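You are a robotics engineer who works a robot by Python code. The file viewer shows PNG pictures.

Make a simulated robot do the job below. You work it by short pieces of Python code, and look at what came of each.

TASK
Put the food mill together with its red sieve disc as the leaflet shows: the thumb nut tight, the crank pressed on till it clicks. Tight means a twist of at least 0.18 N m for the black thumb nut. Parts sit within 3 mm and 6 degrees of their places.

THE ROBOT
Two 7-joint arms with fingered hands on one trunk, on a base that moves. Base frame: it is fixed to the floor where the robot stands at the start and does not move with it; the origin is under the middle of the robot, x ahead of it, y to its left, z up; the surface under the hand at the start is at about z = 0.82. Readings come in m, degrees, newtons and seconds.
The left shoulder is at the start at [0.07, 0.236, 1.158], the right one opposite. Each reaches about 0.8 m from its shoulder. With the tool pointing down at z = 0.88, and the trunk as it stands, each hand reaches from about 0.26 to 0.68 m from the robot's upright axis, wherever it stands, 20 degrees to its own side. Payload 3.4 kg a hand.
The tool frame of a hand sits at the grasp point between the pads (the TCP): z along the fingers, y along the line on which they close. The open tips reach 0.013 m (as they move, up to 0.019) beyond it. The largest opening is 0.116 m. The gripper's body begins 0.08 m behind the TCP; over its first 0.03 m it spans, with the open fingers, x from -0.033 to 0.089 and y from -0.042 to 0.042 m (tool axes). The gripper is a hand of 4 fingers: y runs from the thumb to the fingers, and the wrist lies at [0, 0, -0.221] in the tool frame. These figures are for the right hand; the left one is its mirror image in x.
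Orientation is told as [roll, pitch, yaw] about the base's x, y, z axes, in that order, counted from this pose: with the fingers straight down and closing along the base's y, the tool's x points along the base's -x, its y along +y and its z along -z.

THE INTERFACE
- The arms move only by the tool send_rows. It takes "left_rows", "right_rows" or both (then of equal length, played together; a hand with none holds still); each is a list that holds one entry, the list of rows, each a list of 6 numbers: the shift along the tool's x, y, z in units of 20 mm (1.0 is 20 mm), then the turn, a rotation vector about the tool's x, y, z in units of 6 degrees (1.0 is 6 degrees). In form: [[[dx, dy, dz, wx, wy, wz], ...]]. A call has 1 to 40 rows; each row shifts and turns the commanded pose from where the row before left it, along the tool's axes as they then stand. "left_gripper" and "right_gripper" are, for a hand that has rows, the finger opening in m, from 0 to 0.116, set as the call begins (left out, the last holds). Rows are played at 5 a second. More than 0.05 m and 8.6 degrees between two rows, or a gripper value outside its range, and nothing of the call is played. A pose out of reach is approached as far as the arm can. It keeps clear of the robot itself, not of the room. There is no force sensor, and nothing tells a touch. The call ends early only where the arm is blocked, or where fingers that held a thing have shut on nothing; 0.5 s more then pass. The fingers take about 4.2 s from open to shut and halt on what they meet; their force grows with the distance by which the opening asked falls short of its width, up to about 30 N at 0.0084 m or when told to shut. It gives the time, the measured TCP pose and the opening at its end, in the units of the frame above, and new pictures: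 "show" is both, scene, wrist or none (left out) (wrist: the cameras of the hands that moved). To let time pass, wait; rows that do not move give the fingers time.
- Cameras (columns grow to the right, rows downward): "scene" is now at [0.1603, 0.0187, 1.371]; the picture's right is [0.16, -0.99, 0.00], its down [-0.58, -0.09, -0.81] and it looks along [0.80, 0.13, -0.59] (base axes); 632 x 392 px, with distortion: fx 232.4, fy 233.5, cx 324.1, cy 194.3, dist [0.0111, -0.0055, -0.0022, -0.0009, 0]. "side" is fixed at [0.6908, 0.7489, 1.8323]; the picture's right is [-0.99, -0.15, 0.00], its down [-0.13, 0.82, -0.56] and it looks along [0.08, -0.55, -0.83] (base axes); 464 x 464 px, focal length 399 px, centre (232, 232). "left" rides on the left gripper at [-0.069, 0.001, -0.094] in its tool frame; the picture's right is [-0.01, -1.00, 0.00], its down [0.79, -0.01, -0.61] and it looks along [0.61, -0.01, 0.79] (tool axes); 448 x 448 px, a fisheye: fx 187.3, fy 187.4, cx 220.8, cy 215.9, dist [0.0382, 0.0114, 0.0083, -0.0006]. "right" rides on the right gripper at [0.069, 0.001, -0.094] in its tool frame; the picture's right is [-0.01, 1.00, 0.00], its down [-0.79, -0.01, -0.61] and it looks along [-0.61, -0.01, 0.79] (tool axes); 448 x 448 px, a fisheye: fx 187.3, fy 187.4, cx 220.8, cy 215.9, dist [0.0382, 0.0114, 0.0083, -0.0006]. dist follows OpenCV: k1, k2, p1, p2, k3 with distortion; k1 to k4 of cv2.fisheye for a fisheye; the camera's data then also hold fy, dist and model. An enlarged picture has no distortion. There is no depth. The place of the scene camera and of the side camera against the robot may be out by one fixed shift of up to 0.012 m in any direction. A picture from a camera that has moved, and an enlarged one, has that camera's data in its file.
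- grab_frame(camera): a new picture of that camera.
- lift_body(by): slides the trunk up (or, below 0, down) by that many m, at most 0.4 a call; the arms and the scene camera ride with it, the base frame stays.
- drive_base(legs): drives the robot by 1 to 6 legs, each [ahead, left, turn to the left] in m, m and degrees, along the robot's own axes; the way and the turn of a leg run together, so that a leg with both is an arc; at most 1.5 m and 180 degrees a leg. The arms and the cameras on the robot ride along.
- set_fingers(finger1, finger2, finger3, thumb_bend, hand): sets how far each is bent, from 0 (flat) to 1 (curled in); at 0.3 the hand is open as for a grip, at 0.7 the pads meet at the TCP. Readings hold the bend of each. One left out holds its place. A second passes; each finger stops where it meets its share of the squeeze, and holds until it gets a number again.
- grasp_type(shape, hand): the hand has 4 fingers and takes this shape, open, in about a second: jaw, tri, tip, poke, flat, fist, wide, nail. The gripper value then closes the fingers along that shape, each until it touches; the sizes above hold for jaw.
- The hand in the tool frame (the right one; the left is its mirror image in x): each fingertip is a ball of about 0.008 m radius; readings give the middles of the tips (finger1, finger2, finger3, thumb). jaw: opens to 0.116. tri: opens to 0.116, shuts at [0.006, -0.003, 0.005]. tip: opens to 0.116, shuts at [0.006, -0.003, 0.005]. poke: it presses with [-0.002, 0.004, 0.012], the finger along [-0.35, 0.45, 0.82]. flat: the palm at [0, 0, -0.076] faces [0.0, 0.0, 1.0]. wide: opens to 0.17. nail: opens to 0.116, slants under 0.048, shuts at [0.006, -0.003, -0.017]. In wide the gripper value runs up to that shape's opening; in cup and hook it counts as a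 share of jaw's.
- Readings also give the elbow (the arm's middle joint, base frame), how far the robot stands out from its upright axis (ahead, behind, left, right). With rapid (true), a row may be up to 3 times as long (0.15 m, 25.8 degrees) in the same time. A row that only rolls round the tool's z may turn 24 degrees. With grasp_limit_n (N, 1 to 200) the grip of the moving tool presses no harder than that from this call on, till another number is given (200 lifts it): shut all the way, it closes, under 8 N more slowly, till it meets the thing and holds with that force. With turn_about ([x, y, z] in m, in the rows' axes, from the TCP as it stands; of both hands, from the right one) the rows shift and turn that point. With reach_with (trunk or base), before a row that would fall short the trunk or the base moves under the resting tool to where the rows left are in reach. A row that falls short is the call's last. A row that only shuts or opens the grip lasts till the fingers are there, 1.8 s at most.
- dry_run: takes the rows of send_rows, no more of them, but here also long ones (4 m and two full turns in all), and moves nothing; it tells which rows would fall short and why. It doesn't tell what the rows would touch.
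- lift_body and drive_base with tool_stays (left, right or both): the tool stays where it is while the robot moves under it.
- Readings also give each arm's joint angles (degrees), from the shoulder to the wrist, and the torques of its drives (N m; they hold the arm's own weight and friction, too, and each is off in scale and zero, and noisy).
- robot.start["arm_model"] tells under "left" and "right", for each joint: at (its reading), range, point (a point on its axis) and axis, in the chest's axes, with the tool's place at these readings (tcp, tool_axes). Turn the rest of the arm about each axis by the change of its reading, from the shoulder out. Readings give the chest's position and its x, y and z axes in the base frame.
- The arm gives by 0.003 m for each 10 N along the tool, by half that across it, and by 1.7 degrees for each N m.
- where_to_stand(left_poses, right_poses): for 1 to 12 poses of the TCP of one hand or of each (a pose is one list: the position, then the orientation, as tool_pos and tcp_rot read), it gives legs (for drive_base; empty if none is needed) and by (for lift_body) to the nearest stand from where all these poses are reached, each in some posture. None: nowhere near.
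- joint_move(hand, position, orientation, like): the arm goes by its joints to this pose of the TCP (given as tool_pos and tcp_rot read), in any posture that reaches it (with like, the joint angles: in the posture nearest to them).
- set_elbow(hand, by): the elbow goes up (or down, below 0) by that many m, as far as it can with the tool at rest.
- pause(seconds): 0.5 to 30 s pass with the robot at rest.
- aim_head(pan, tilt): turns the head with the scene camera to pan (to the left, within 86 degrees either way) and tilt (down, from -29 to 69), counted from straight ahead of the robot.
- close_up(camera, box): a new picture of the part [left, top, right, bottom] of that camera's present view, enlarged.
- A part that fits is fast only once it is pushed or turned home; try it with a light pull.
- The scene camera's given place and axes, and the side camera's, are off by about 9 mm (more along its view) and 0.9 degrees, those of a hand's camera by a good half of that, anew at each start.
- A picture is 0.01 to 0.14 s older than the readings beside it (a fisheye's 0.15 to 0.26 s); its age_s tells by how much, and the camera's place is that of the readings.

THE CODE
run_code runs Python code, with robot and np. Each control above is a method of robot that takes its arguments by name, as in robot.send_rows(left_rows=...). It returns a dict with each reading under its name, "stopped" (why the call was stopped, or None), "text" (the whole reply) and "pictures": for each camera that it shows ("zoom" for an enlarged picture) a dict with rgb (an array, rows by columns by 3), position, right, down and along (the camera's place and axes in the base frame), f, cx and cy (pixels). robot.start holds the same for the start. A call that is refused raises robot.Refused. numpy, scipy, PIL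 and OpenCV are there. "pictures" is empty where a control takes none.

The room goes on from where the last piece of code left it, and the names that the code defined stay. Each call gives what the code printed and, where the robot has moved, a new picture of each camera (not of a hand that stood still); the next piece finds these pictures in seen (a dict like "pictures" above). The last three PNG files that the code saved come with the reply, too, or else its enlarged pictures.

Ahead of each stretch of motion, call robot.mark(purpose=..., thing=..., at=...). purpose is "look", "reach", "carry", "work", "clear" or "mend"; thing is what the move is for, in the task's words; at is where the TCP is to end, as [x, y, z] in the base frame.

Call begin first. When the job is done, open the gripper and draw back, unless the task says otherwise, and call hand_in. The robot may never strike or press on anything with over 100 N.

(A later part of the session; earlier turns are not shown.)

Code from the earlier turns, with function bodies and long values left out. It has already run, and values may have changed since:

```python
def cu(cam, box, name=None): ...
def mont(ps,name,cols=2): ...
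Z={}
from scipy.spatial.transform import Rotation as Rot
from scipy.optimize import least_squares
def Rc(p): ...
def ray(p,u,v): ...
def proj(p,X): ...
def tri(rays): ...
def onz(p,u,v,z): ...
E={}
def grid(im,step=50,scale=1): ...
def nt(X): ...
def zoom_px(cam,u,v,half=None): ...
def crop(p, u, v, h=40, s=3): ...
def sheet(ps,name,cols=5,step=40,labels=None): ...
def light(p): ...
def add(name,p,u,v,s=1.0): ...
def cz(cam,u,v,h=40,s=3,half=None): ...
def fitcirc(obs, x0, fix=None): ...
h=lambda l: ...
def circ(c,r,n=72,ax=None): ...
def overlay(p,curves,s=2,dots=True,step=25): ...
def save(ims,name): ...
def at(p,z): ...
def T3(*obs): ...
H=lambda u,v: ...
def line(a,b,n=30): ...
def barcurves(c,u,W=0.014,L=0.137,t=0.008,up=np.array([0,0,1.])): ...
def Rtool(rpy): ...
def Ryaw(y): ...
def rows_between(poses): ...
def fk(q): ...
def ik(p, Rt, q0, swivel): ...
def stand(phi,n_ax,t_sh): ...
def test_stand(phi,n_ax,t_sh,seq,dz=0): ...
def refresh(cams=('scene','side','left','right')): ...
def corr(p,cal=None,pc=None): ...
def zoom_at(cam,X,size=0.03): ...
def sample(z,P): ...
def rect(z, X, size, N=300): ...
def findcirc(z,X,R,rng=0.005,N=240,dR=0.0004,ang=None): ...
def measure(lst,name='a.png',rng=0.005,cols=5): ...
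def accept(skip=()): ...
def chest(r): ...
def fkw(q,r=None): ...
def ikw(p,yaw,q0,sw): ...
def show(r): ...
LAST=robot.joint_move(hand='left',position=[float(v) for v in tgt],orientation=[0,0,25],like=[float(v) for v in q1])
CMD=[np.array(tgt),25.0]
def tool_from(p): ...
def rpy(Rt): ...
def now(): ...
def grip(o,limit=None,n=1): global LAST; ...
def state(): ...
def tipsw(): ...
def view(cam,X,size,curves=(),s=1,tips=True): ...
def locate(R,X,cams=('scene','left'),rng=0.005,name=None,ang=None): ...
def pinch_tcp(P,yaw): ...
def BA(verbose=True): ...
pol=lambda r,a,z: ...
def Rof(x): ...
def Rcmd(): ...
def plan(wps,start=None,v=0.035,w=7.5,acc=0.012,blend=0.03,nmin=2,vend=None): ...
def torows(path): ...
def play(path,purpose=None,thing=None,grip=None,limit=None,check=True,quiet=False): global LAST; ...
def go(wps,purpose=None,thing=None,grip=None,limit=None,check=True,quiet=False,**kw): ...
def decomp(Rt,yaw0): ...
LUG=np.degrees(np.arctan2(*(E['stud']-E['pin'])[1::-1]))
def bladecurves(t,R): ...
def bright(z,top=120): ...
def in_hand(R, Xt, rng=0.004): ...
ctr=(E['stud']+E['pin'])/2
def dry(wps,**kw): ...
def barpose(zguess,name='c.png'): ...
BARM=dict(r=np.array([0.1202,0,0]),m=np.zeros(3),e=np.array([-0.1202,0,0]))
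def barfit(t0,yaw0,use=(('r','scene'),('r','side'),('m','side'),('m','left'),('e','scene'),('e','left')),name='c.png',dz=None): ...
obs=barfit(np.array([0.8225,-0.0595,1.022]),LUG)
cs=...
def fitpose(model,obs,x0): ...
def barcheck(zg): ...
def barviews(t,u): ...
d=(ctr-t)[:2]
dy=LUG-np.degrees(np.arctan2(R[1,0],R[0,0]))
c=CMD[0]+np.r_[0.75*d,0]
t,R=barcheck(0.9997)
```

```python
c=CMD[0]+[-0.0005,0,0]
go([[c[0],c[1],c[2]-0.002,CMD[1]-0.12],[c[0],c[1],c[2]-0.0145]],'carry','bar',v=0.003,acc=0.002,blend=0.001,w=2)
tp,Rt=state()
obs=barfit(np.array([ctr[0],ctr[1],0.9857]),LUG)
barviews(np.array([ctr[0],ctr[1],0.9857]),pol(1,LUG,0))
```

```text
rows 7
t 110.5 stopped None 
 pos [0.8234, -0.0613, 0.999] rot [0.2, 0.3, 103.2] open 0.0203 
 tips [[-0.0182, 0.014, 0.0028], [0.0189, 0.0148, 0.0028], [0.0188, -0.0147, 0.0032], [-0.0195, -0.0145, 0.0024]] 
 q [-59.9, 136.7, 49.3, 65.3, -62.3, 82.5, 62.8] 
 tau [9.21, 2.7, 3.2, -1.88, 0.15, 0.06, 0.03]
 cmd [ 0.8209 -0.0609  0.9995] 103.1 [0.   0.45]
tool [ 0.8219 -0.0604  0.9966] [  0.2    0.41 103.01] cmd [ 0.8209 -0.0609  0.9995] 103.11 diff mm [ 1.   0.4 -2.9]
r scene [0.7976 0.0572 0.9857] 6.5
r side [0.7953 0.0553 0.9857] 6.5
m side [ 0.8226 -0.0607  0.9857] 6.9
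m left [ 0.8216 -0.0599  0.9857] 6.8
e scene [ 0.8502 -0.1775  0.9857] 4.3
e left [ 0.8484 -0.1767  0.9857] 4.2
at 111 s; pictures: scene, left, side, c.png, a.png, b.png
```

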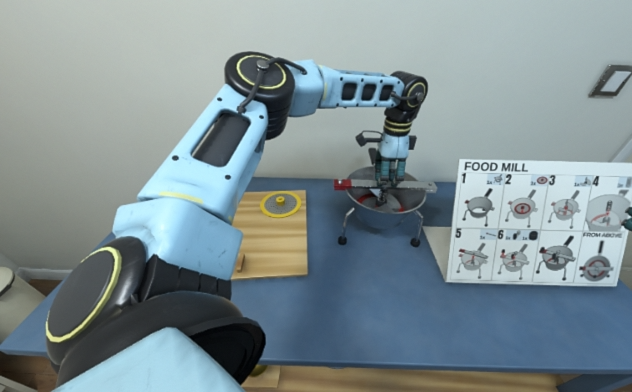

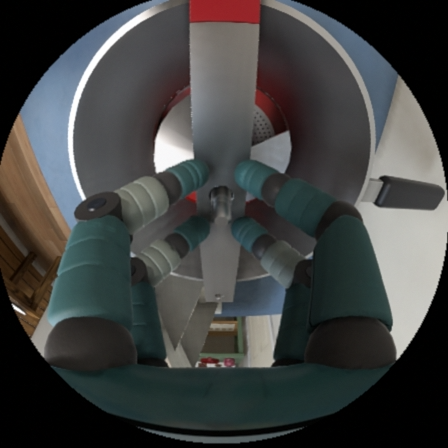

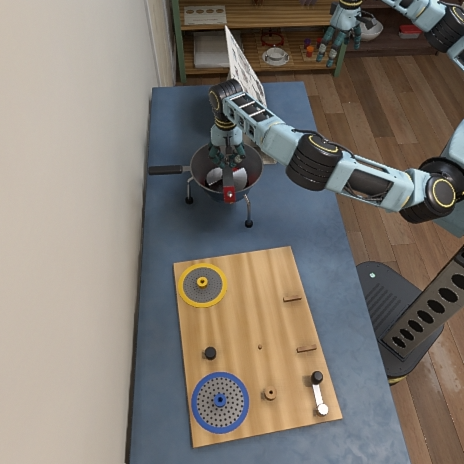

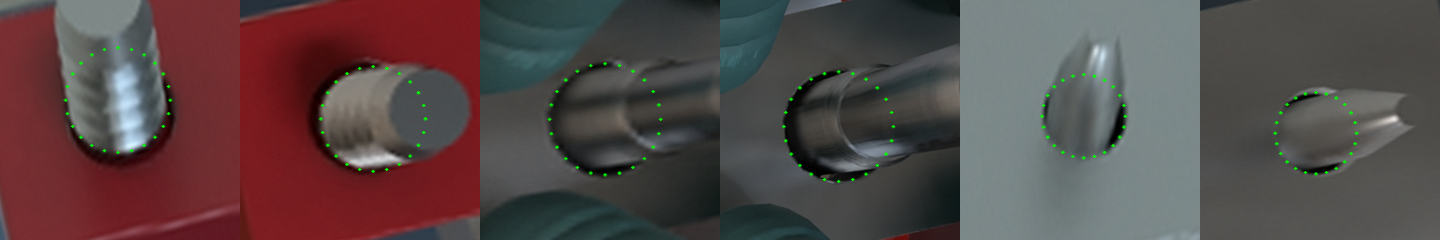

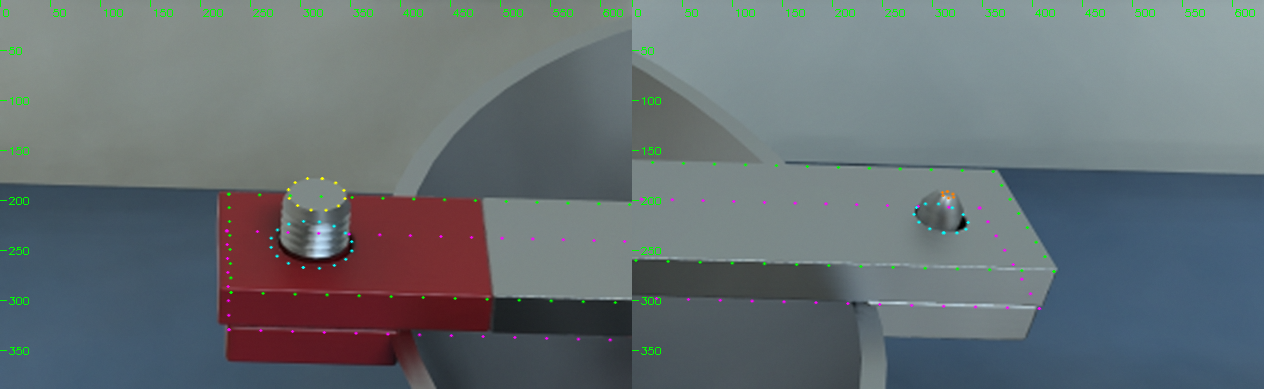

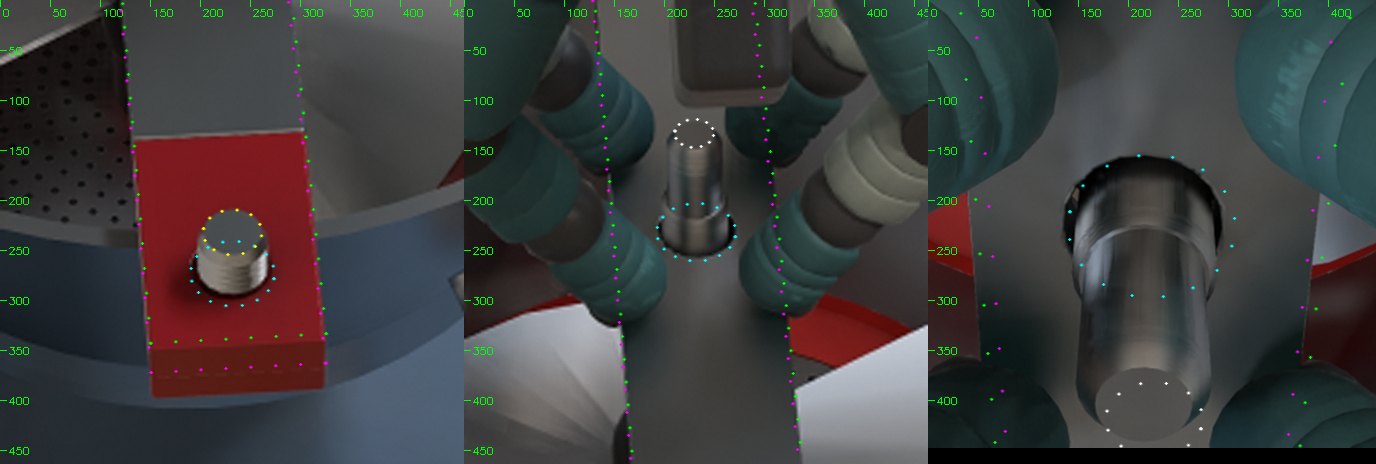

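```python
robot.mark(purpose='clear',thing='bar',at=[float(v) for v in CMD[0]])
grip(0.03,limit=200)
n=E['nut']
W=[[CMD[0][0],CMD[0][1],1.055,CMD[1],0,0],[n[0]-0.0005,n[1]-0.0008,0.96,150],[n[0]-0.0005,n[1]-0.0008,0.872]]
print(dry(W+[[n[0],n[1],0.845],[n[0],n[1],0.96],[E['stud'][0],E['stud'][1],1.06,205],[E['stud'][0],E['stud'][1],1.0]],v=0.06,w=12))
go(W,'reach','thumb nut',v=0.04,acc=0.01,blend=[0.025,0.06],vend=0.005)
tp,Rt=state()
cs=[circ(n,0.013,24),circ(at(n,0.8276),0.015,24)]
save([view('scene',n+[0,0,0.005],0.035,cs,1),view('left',n+[0,0,0.01],0.03,cs,1)],'c.png')
print(in_hand(0.0128,[0,0,tp[2]-n[2]]))
barviews(np.array([ctr[0],ctr[1],0.9857]),pol(1,LUG,0)) if False else None
cs=barcurves(np.array([ctr[0],ctr[1],0.9857]),pol(1,LUG,0),W=0.015,L=0.135,t=0.008)
save([view('scene',E['stud']-[0,0,0.01],0.015,cs,1,tips=False),view('scene',E['pin']-[0,0,0.01],0.015,cs,1,tips=False)],'a.png')
save([view('scene',at(ctr,0.96),0.09,(),2,tips=False)],'b.png')
```

```text
t 111.8 stopped None 
 pos [0.822, -0.0604, 0.9964] rot [0.3, 0.3, 103.2] open 0.0295 
 tips [[-0.0184, 0.0243, 0.0056], [0.019, 0.0227, 0.0049], [0.0189, -0.0249, 0.0055], [-0.018, -0.0233, 0.005]] 
 q [-59.9, 136.6, 49.3, 65.5, -62.2, 82.4, 62.8] 
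 tau [9.88, 4.37, 4.24, -2.92, 0.07, -0.13, -0.01]
(25, 'every row is in reach')
rows 22
t 116.7 stopped None 
 pos [0.7798, 0.4509, 0.8732] rot [0.1, -0.2, 149.8] open 0.0293 
 tips [[-0.0187, 0.0232, 0.0049], [0.019, 0.0227, 0.0049], [0.0189, -0.0249, 0.0055], [-0.018, -0.0233, 0.005]] 
 q [-27.6, 68.6, 50.9, 55.7, -117.8, 96.1, 47.3] 
 tau [1.31, 17.7, 3.94, 1.9, -0.07, -0.14, 0.04]
 cmd [0.7808 0.4485 0.872 ] 150.0 [0. 0.]
tool [0.7802 0.451  0.8699] [  0.07  -0.1  149.78] cmd [0.7808 0.4485 0.872 ] 150.0 diff mm [-0.6  2.5 -2.1]
(array([0.0013, 0.0008, 0.0211]), np.float64(0.012700000000000001))
at 117 s; pictures: scene, left, side, c.png, a.png, b.png
```

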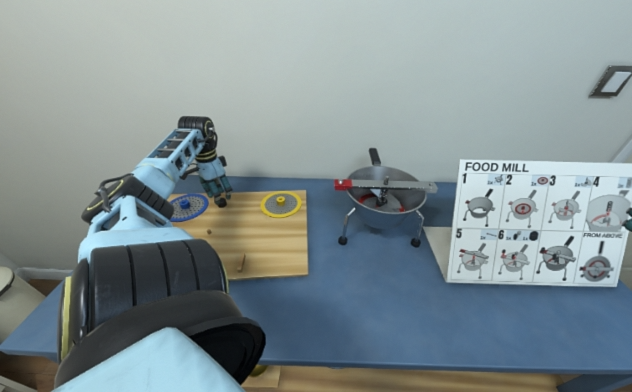

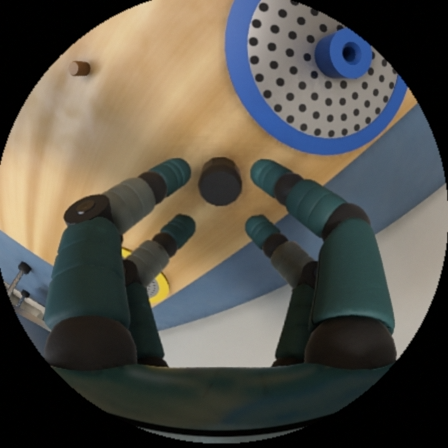

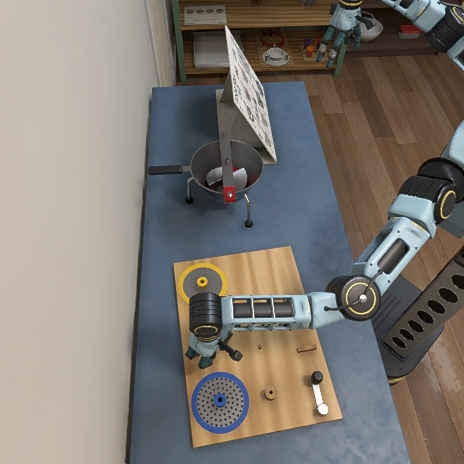

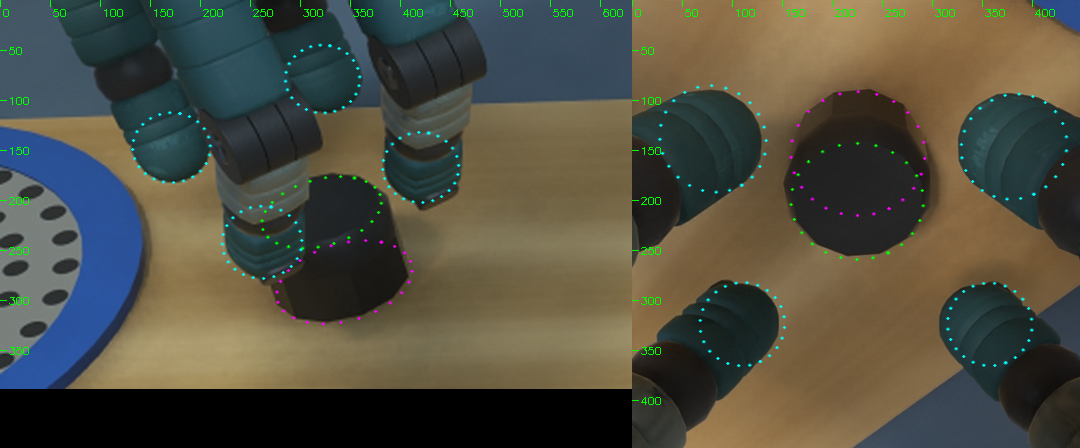

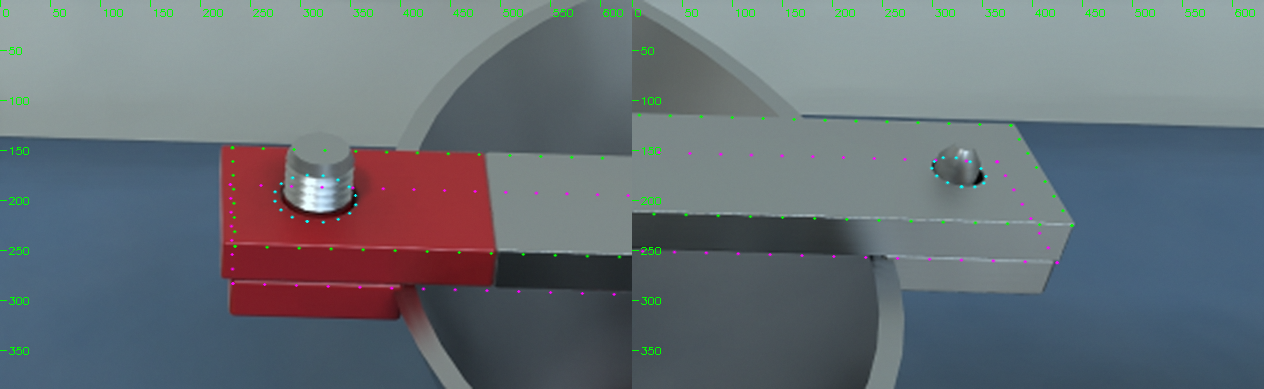

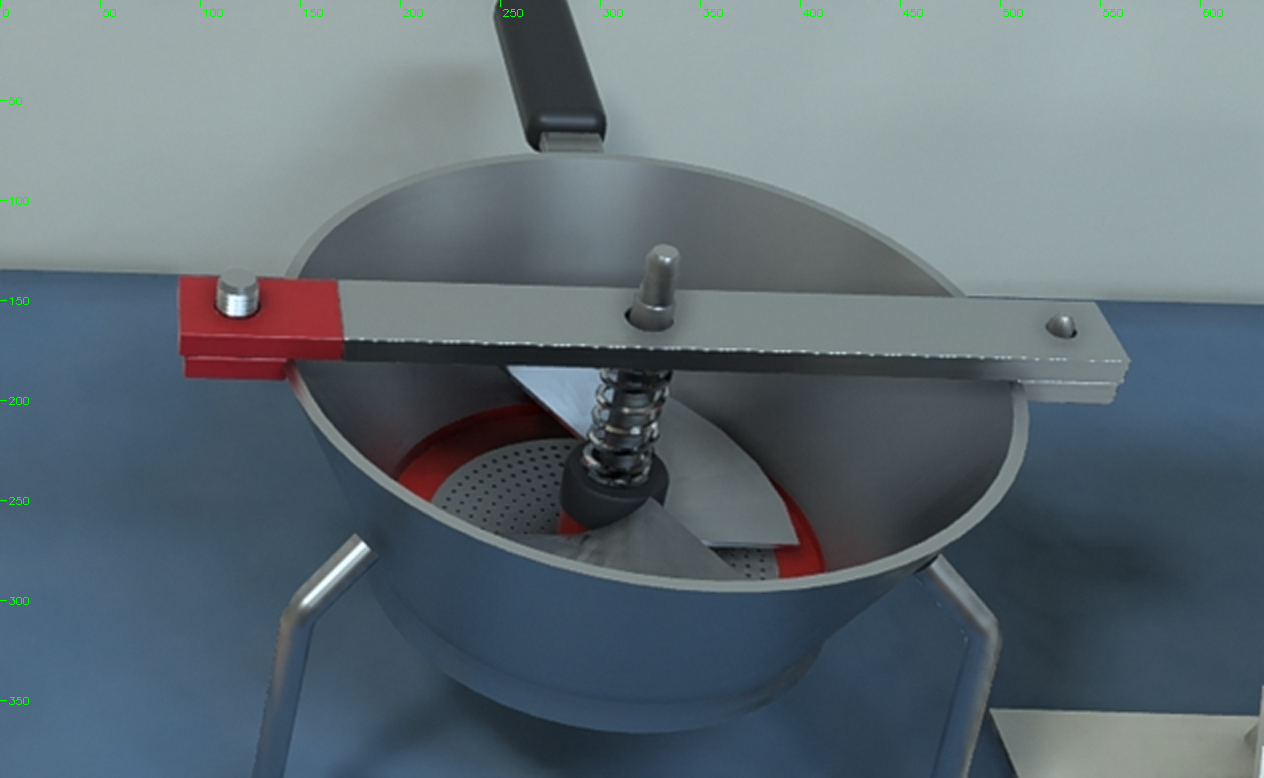

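```python
c=CMD[0]+[0.001,-0.0015,0]
go([[c[0],c[1],0.8468]],'reach','thumb nut',acc=0.006,vend=0.004,quiet=True)
grip(0.0,limit=20)
G0=CMD[0].copy()
go([[c[0],c[1],0.875]],'carry','thumb nut',acc=0.005)
tp,Rt=state()
nn=n+CMD[0]-G0
X,e=locate(0.0128,nn,cams=('left','scene'),rng=0.004,name='c.png'); print(X,e,X-tp)
cs=[circ(X,0.013,24),circ(X-[0,0,0.0212],0.015,24)]
save([view('scene',nn+[0,0,-0.005],0.025,cs,2,tips=False)],'a.png'); save(view('left',nn,0.025,cs,2,tips=False),'b.png')
```

```text
t 120.2 stopped None 
 pos [0.7813, 0.4491, 0.8466] rot [0.1, -0.2, 149.8] open 0.0001 
 tips [[-0.0189, 0.0079, 0.004], [0.0196, 0.0036, 0.0012], [0.0186, -0.0049, 0.003], [-0.02, 0.0016, 0.0001]] 
 q [-25.6, 68.2, 45.3, 53.7, -116.4, 92.1, 47.2] 
 tau [1.6, 18.47, 3.73, 1.73, 0.01, -0.14, -0.01]
rows 5
t 121.7 stopped None 
 pos [0.78, 0.4487, 0.875] rot [0.1, -0.2, 149.8] open 0.0001 
 tips [[-0.0188, 0.0094, 0.0042], [0.0196, 0.0036, 0.0012], [0.0186, -0.0049, 0.003], [-0.02, 0.0016, 0.0001]] 
 q [-27.9, 68.9, 50.9, 56.1, -117.4, 96.3, 47.8] 
 tau [1.53, 18.73, 3.95, 1.7, 0.01, -0.09, 0.01]
 cmd [0.7818 0.447  0.875 ] 150.0 [0. 0.]
tool [0.7805 0.4473 0.8745] [  0.12  -0.25 149.57] cmd [0.7818 0.447  0.875 ] 150.0 diff mm [-1.3  0.4 -0.5]
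   left [0.7796 0.4458 0.877 ] 13.0
   scene [0.7845 0.446  0.877 ] 12.4
[0.7815 0.4451 0.8774] [0.0019, 0.0019] [ 0.0009 -0.0023  0.0029]
at 122 s; pictures: scene, left, side, c.png, a.png, b.png
```

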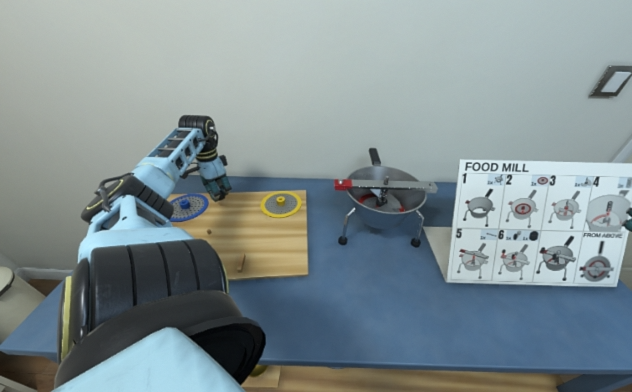

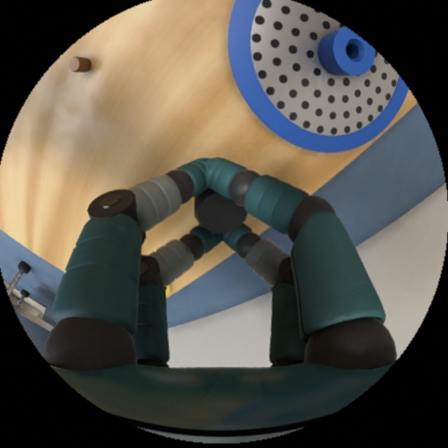

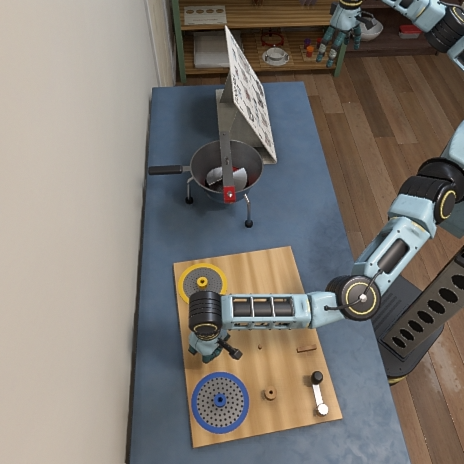

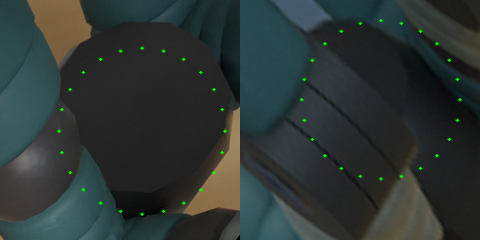

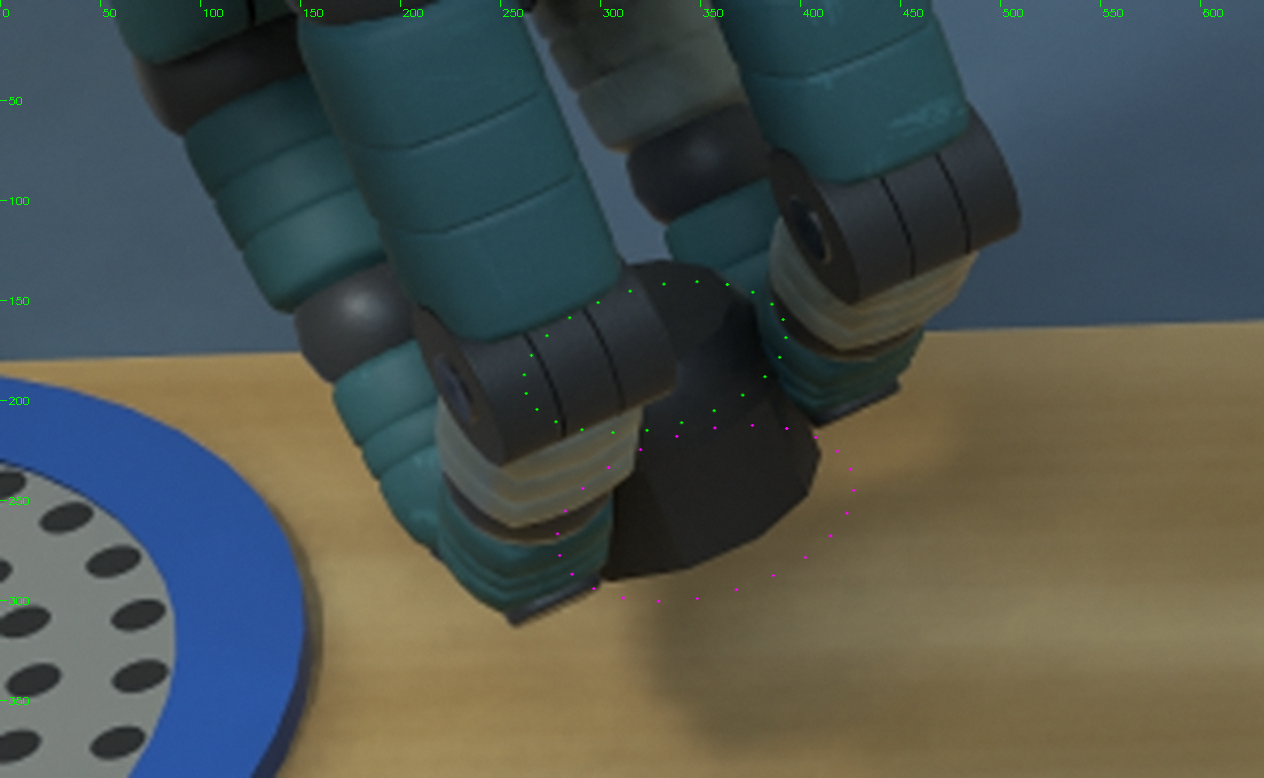

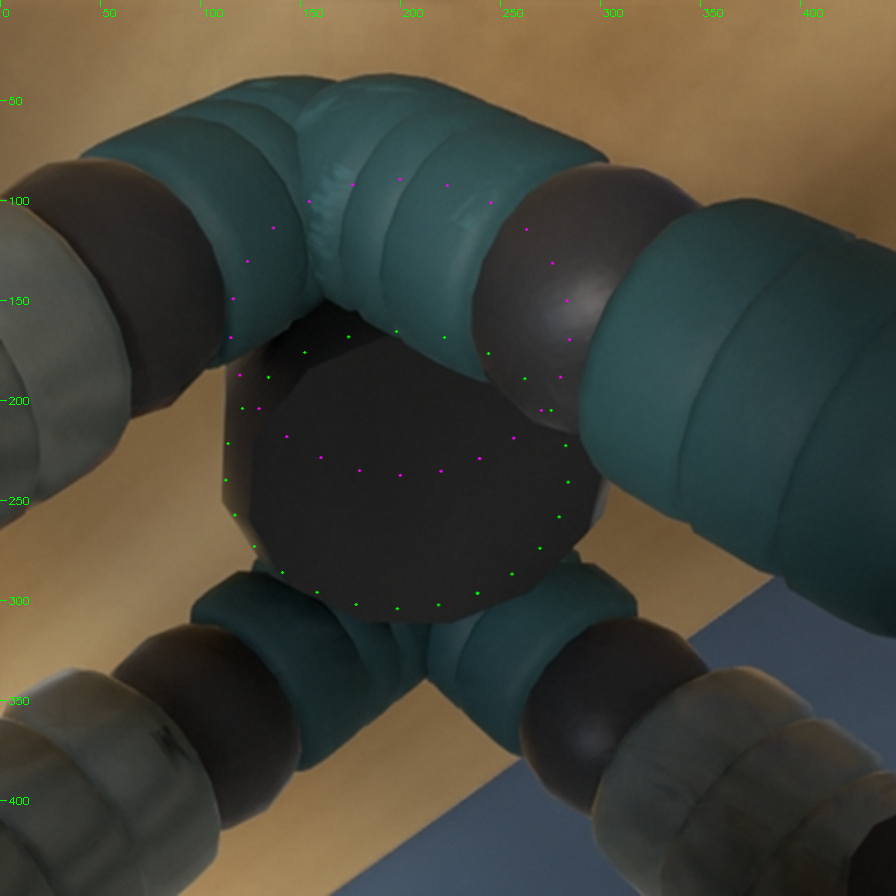

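```python
st=E['stud']
go([[c[0]+0.003,c[1]-0.05,0.97,158],[st[0]-0.0012,st[1]-0.0008,1.06,205],[st[0]-0.0012,st[1]-0.0008,1.021]],'carry','thumb nut',v=0.04,acc=0.01,blend=[0.06,0.03],vend=0.004)
print([l for l in LAST['text'].split('\n') if 'allow' in l])
tp,Rt=state()
nn=tp+[0,0,0.004]
cs=[circ(nn,0.013,24),circ(nn-[0,0,0.0205],0.015,24),circ(st,0.005,12)]
def bview(cam,X,size,cs=(),s=2,top=120):
    z=zoom_at(cam,X,size); Z['v_'+cam]=z; return overlay(bright(z,top),cs,s,step=50)
save(bview('scene',nn-[0,0,0.014],0.02,cs),'a.png'); save(bview('side',nn-[0,0,0.012],0.022,cs),'b.png'); save(bview('left',nn,0.017,(),top=90),'c.png')
```

```text
rows 19
t 126.0 stopped None 
 pos [0.7946, 0.0571, 1.0191] rot [-0.4, -0.5, -155.0] open 0.0001 
 tips [[-0.0185, 0.011, 0.005], [0.0198, 0.0036, 0.0021], [0.0185, -0.0051, 0.0043], [-0.0216, 0.0032, -0.0004]] 
 q [-39.0, 115.9, 37.7, 85.3, -69.7, 87.9, 163.3] 
 tau [7.61, 8.72, 4.85, -1.82, 0.01, -0.19, 0.01]
 cmd [0.7939 0.0564 1.021 ] 205.0 [0. 0.]
["left joints allow a turn about the tool's z of: [330.0, -10.0]"]
tool [0.7938 0.0561 1.017 ] [  -0.48   -0.33 -155.21] cmd [0.7939 0.0564 1.021 ] 205.0 diff mm [-0.1 -0.2 -4. ]
at 126 s; pictures: scene, left, side, a.png, b.png, c.png
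```

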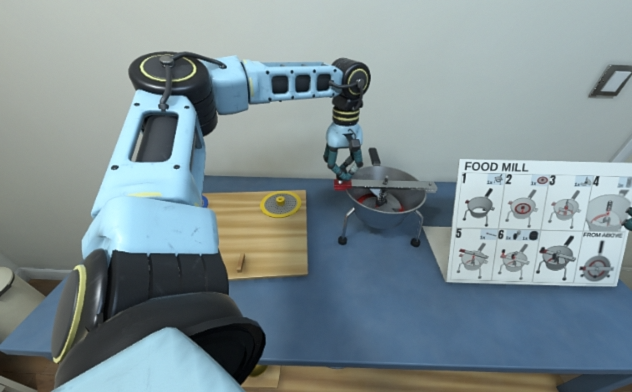

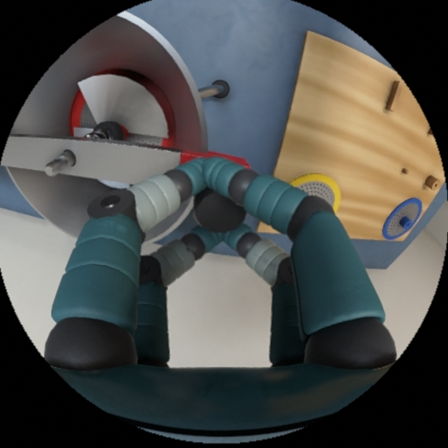

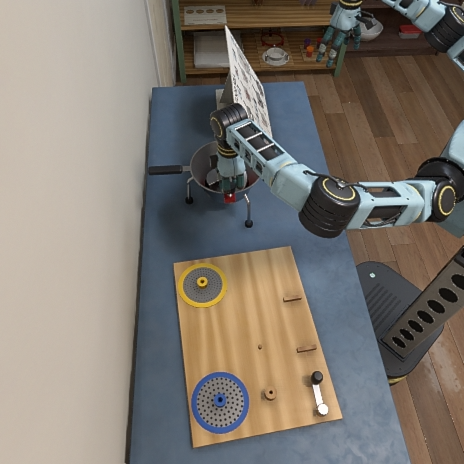

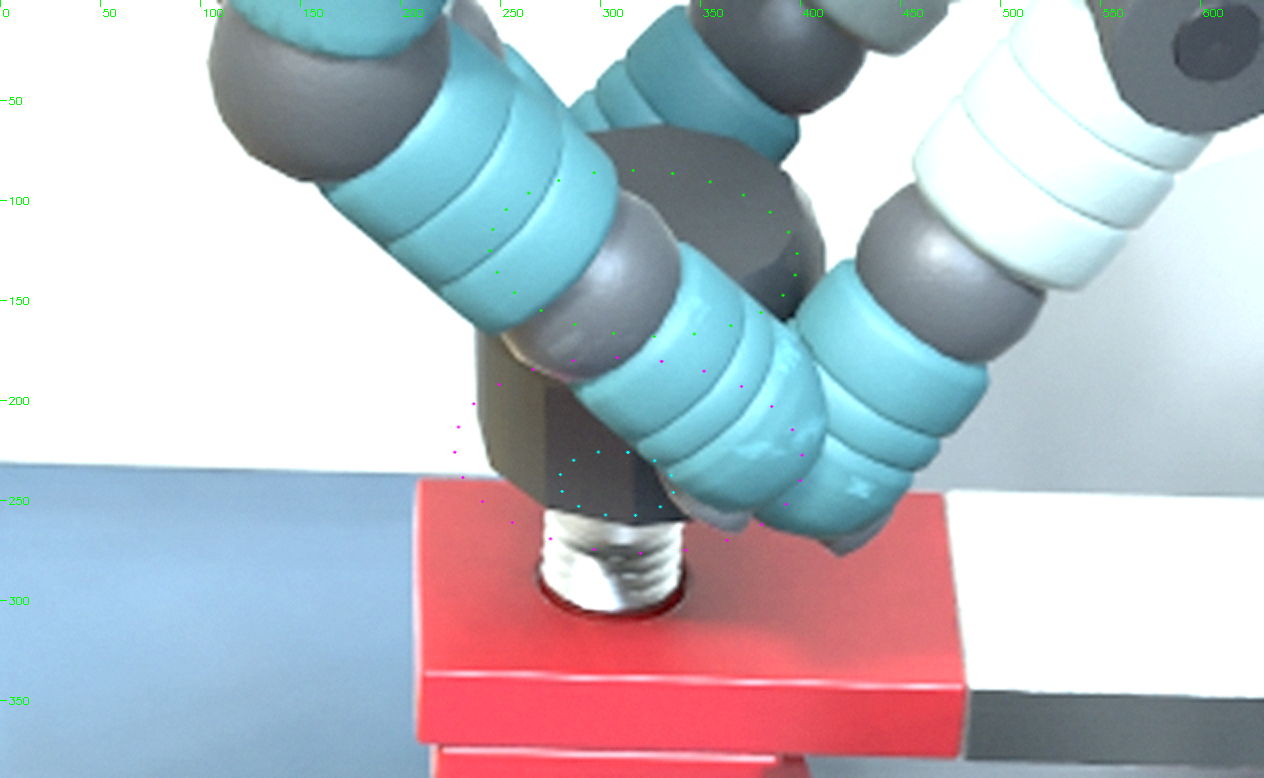

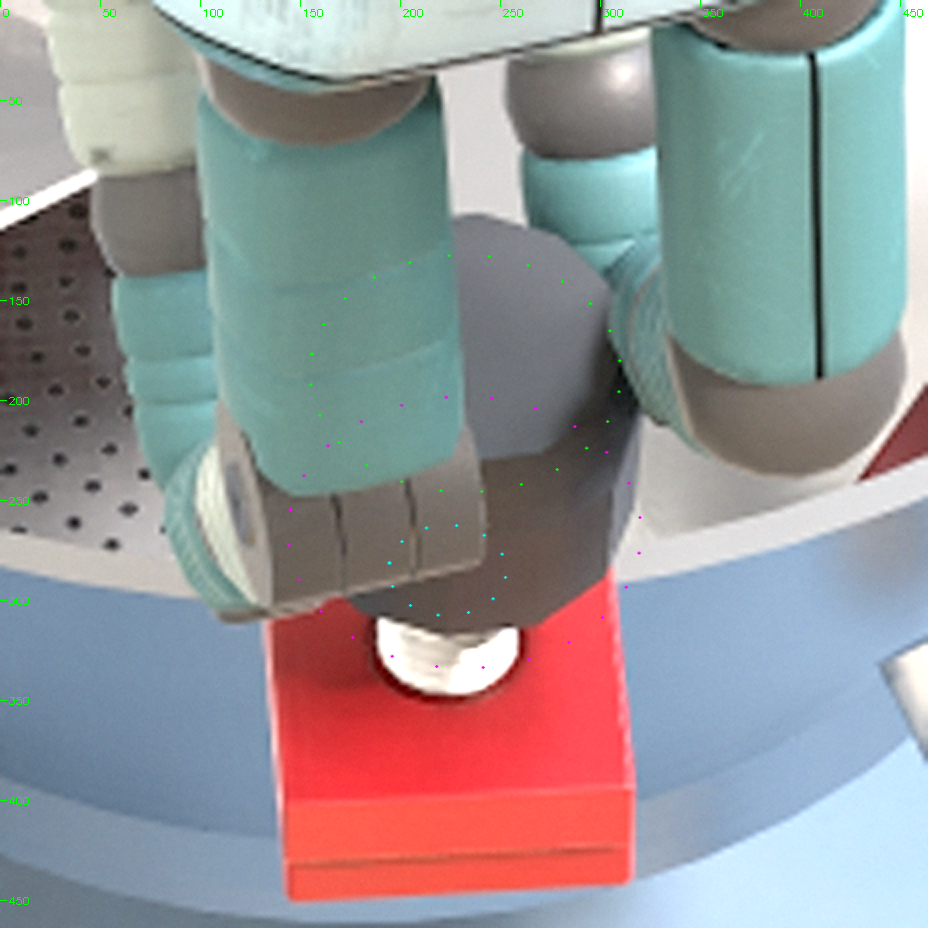

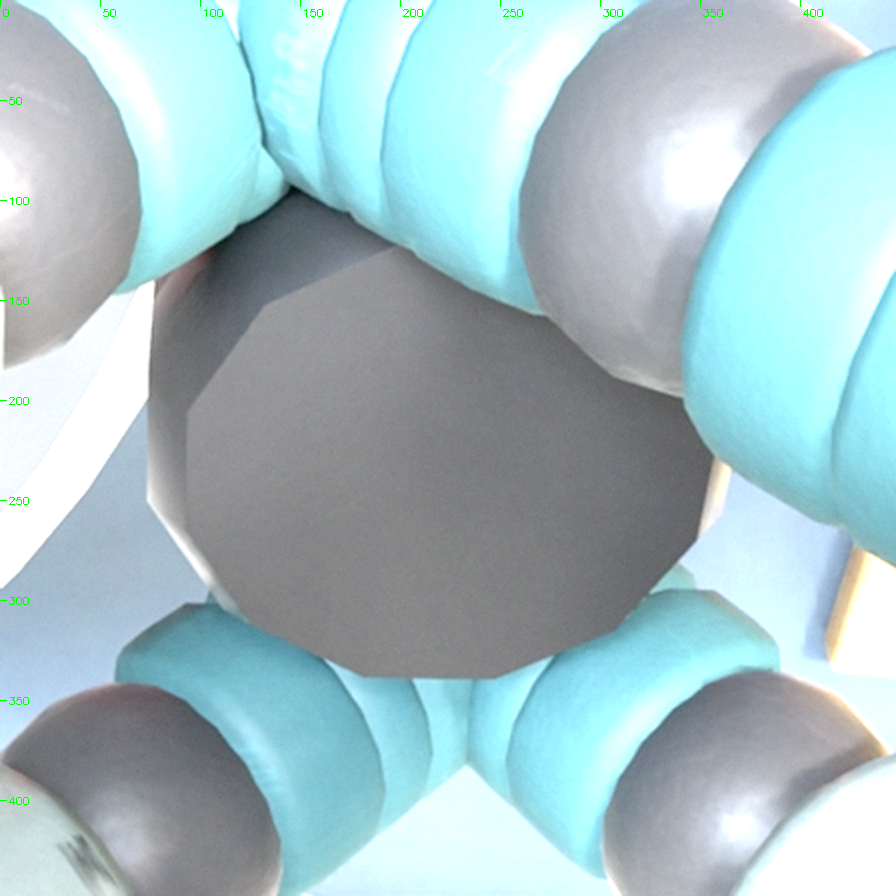

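```python
vs,vd,vl=Z['v_scene'],Z['v_side'],Z['v_left']
def fitnut(Lv,tops,bots,x0):
    Lr=[(k,ray(corr(vl),*H(*uv))) for k,uv in Lv]; Tr=[ray(corr(p),*H(*uv)) for p,l in tops for uv in l]; Br=[ray(corr(p),*H(*uv)) for p,l in bots for uv in l]
    def res(x):
        t=x[:3]; R=(Rot.from_rotvec([x[3],x[4],0],degrees=True)*Rot.from_euler('z',x[5],degrees=True)).as_matrix(); a=R[:,2]; r=[]
        for k,(o,d) in Lr: r+=list(np.cross(t+R@pol(x[9],30*k,0)-o-x[6:9],d)/0.0001)
        for RR,c,rad in ((Tr,t,x[9]),(Br,t-x[10]*a,0.015)):
            for o,d in RR: r.append((np.linalg.norm(o+d*((c-o)@a)/(d@a)-c)-rad)/0.0003)
        return np.r_[r,x[6:9]/0.0015,(x[9]-0.013)/0.0003,(x[10]-0.0203)/0.0005]
    best=None
    for y in range(0,360,60):
        S=least_squares(res,np.r_[x0,0,0,y,0,0,0,0.013,0.0203],x_scale=[.001]*3+[1]*3+[.001]*5)
        if best is None or S.cost<best.cost: best=S
    x=best.x; a=Rot.from_rotvec([x[3],x[4],0],degrees=True).apply([0,0,1]); print(x,best.cost); return x[:3],a,x[10]
Tn,an,hn=fitnut([(0,(401,246)),(1,(266,303)),(2,(187,412)),(3,(186,533)),(5,(364,677)),(6,(495,679)),(7,(617,633)),(8,(697,540))],
 [(vs,[(665,125),(731,140),(781,173),(795,212),(783,251)]),(vd,[(480,212),(552,232),(601,275),(600,400),(550,447),(480,458)])],
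 [(vs,[(492,470),(546,507),(620,522)]),(vd,[(383,617),(458,634),(538,621),(603,572),(638,503)])],nn)
Bn=Tn-hn*an; print('top',Tn,'axis',an,'bottom-stud',(Bn-st)*1000,'axis in tool',Rcmd().T@an,'bottom in tool',Rcmd().T@(Bn-CMD[0]))
cs=[circ(Tn,0.013,24,an),circ(Bn,0.015,24,an),circ(at(st,0.9857),0.0058,12)]
save([overlay(bright(vs),cs,1),overlay(bright(vd),cs,1)],'a.png')
```

```text
[  0.7931   0.0559   1.0255  -3.2158  -3.1639 215.5132   0.0014   0.0006  -0.0008   0.0127   0.0214] 13.238222131149884
top [0.7931 0.0559 1.0255] axis [-0.0552  0.0561  0.9969] bottom-stud [-0.7764 -2.439   7.7678] axis in tool [-0.0263 -0.0741 -0.9969] bottom in tool [-0.0003  0.0017  0.0169]
at 126 s; pictures: a.png
```

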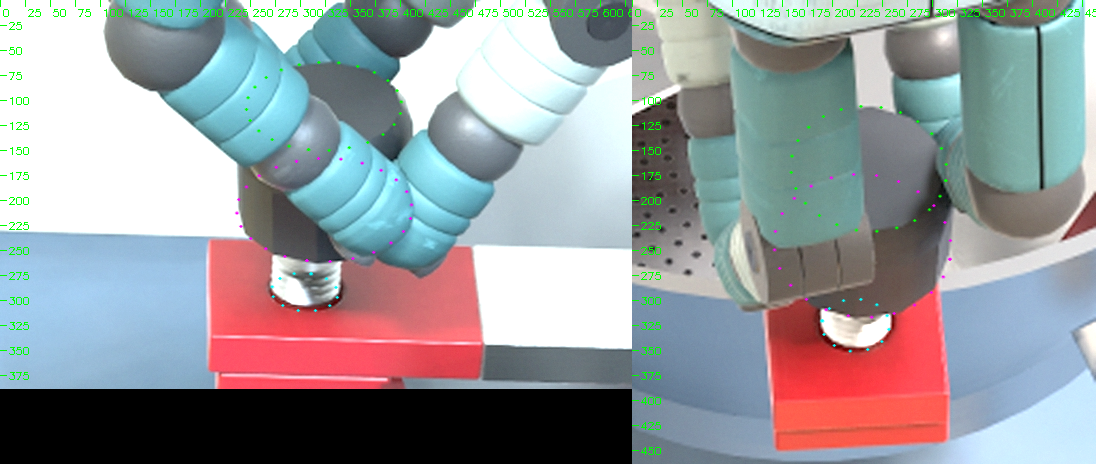

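```python
def fitnut(Lv,tops,bots,x0,Lo=()):
    Lr=[(k,ray(corr(vl),*H(*uv))) for k,uv in Lv]; Lq=[(k,ray(corr(vl),*H(*uv))) for k,uv in Lo]; Tr=[ray(corr(p),*H(*uv)) for p,l in tops for uv in l]; Br=[ray(corr(p),*H(*uv)) for p,l in bots for uv in l]
    def res(x):
        t=x[:3]; R=(Rot.from_rotvec([x[3],x[4],0],degrees=True)*Rot.from_euler('z',x[5],degrees=True)).as_matrix(); a=R[:,2]; r=[]
        for k,(o,d) in Lr: r+=list(np.cross(t+R@pol(x[9],30*k,0)-o-x[6:9],d)/0.0001)
        for k,(o,d) in Lq: r+=list(np.cross(t+R@pol(x[12],30*k,-x[13])-o-x[6:9],d)/0.0001)
        for RR,c,rad in ((Tr,t,x[9]),(Br,t-x[10]*a,x[11])):
            for o,d in RR: r.append((np.linalg.norm(o+d*((c-o)@a)/(d@a)-c)-rad)/0.0003)
        return np.r_[r,x[6:9]/0.0015,(x[9]-0.013)/0.0003,(x[10]-0.0203)/0.001,(x[11]-0.0145)/0.001,(x[12]-0.015)/0.001,(x[13]-0.0025)/0.001]
    S=least_squares(res,np.r_[x0,0,0,215,0,0,0,0.013,0.0203,0.0145,0.015,0.0025],x_scale=[.001]*3+[1]*3+[.001]*8)
    x=S.x; a=Rot.from_rotvec([x[3],x[4],0],degrees=True).apply([0,0,1]); print(x,S.cost,'\nsd',np.sqrt(np.diag(np.linalg.inv(S.jac.T@S.jac)))); return x[:3],a,x[10],x[11]
Tn,an,hn,rb=fitnut([(0,(401,246)),(1,(266,303)),(2,(187,412)),(3,(186,533)),(5,(364,677)),(6,(495,679)),(7,(617,633)),(8,(697,540))],
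 [(vs,[(665,125),(731,140),(781,173),(795,212),(783,251)]),(vd,[(480,212),(552,232),(601,275),(600,400),(550,447),(480,458)])],
 [(vs,[(492,470),(546,507),(620,522)]),(vd,[(383,617),(458,634),(538,621),(603,572),(638,503)])],nn,[(3,(147,497)),(8,(723,512))])
Bn=Tn-hn*an; print('top',Tn,'axis',an,'bottom-stud',(Bn-st)*1000,'axis in tool',Rcmd().T@an,'bottom in tool',Rcmd().T@(Bn-CMD[0]))
cs=[circ(Tn,0.013,24,an),circ(Bn,rb,24,an),circ(at(st,0.9857),0.0058,12)]
save([overlay(bright(vs),cs,1),overlay(bright(vd),cs,1)],'a.png')
cs=[circ(n,0.0128,24),circ(n-[0,0,hn],rb,24)]
save([overlay(bright(crop(Z[k],*proj(corr(Z[k]),n-[0,0,0.01]),60,4),150),cs,1) for k in ('scene0_nut','side0_nut')],'b.png')
```

```text
[  0.7931   0.056    1.0256  -3.1198  -2.9043 215.5032   0.0013   0.0006  -0.0007   0.0128   0.0217   0.0148   0.0148   0.0032] 11.529316294975969 
sd [0.0002 0.0001 0.0002 0.3863 0.4896 0.2148 0.0004 0.0002 0.0006 0.0001 0.0003 0.0003 0.0001 0.0002]
top [0.7931 0.056  1.0256] axis [-0.0506  0.0544  0.9972] bottom-stud [-0.8569 -2.3858  7.5522] axis in tool [-0.0229 -0.0707 -0.9972] bottom in tool [-0.0004  0.0016  0.0171]
at 126 s; pictures: a.png, b.png
```

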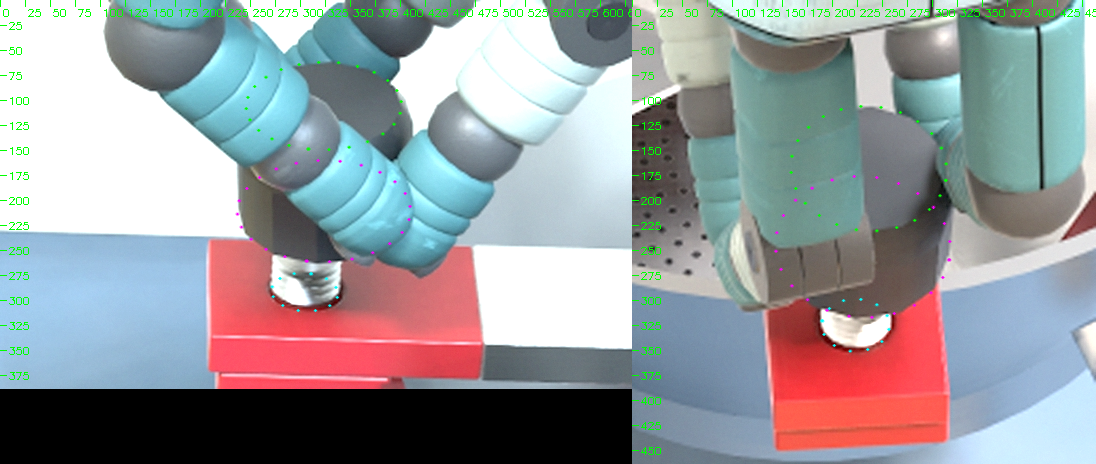

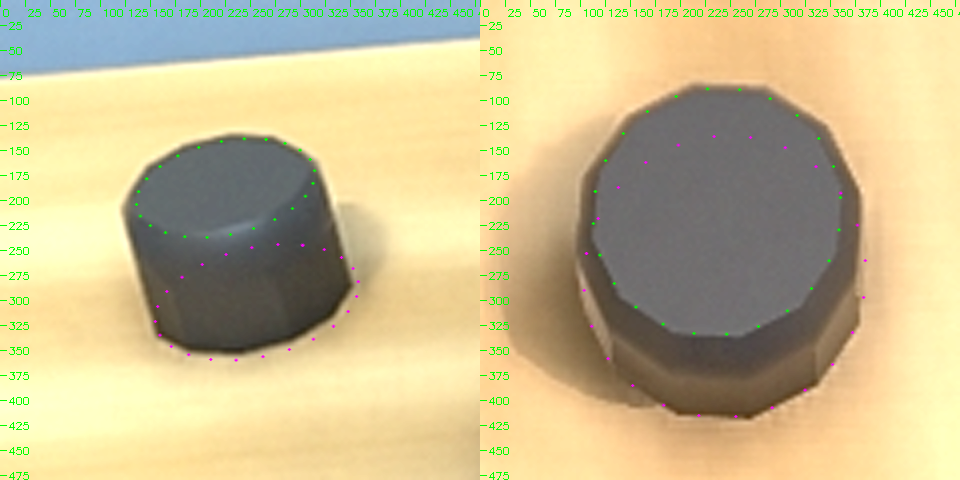

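```python
NA=Rcmd().T@an; NB=Rcmd().T@(Bn-CMD[0])
tl=least_squares(lambda x:(Rof(np.r_[0,0,0,205,x])@NA)[:2],[0,0]).x*0.9
Rg=Rof(np.r_[0,0,0,205,tl]); pg=st-Rg@NB; print(tl,pg)
go([[pg[0],pg[1],pg[2]+0.002,205,*tl]],'carry','thumb nut',v=0.003,acc=0.002,w=1.5)
tp,Rt=state()
Bn=CMD[0]+Rcmd()@NB; an=Rcmd()@NA; Tn=Bn+hn*an
cs=[circ(Tn,0.0128,24,an),circ(Bn,rb,24,an),circ(at(st,0.9857),0.0058,12)]
save(bview('scene',Tn-[0,0,0.016],0.02,cs),'a.png'); save(bview('side',Tn-[0,0,0.014],0.022,cs),'b.png'); save(bview('left',Tn,0.017,(),top=90),'c.png')
```

```text
[ 3.6495 -1.1823] [0.7955 0.0579 1.0135]
rows 4
t 127.1 stopped None 
 pos [0.7956, 0.0582, 1.0136] rot [-3.8, -1.1, -154.9] open 0.0001 
 tips [[-0.0185, 0.011, 0.005], [0.0187, 0.0039, 0.0019], [0.0186, -0.004, 0.004], [-0.0216, 0.0032, -0.0004]] 
 q [-41.8, 119.2, 37.4, 81.6, -67.8, 89.3, 161.8] 
 tau [7.5, 9.25, 4.56, -2.48, 0.12, -0.05, -0.02]
 cmd [0.7955 0.0579 1.0155] 205.0 [ 3.6495 -1.1823]
tool [0.797  0.0592 1.0129] [  -3.82   -1.21 -155.01] cmd [0.7955 0.0579 1.0155] 205.0 diff mm [ 1.4  1.3 -2.6]
at 127 s; pictures: scene, left, side, a.png, b.png, c.png
```

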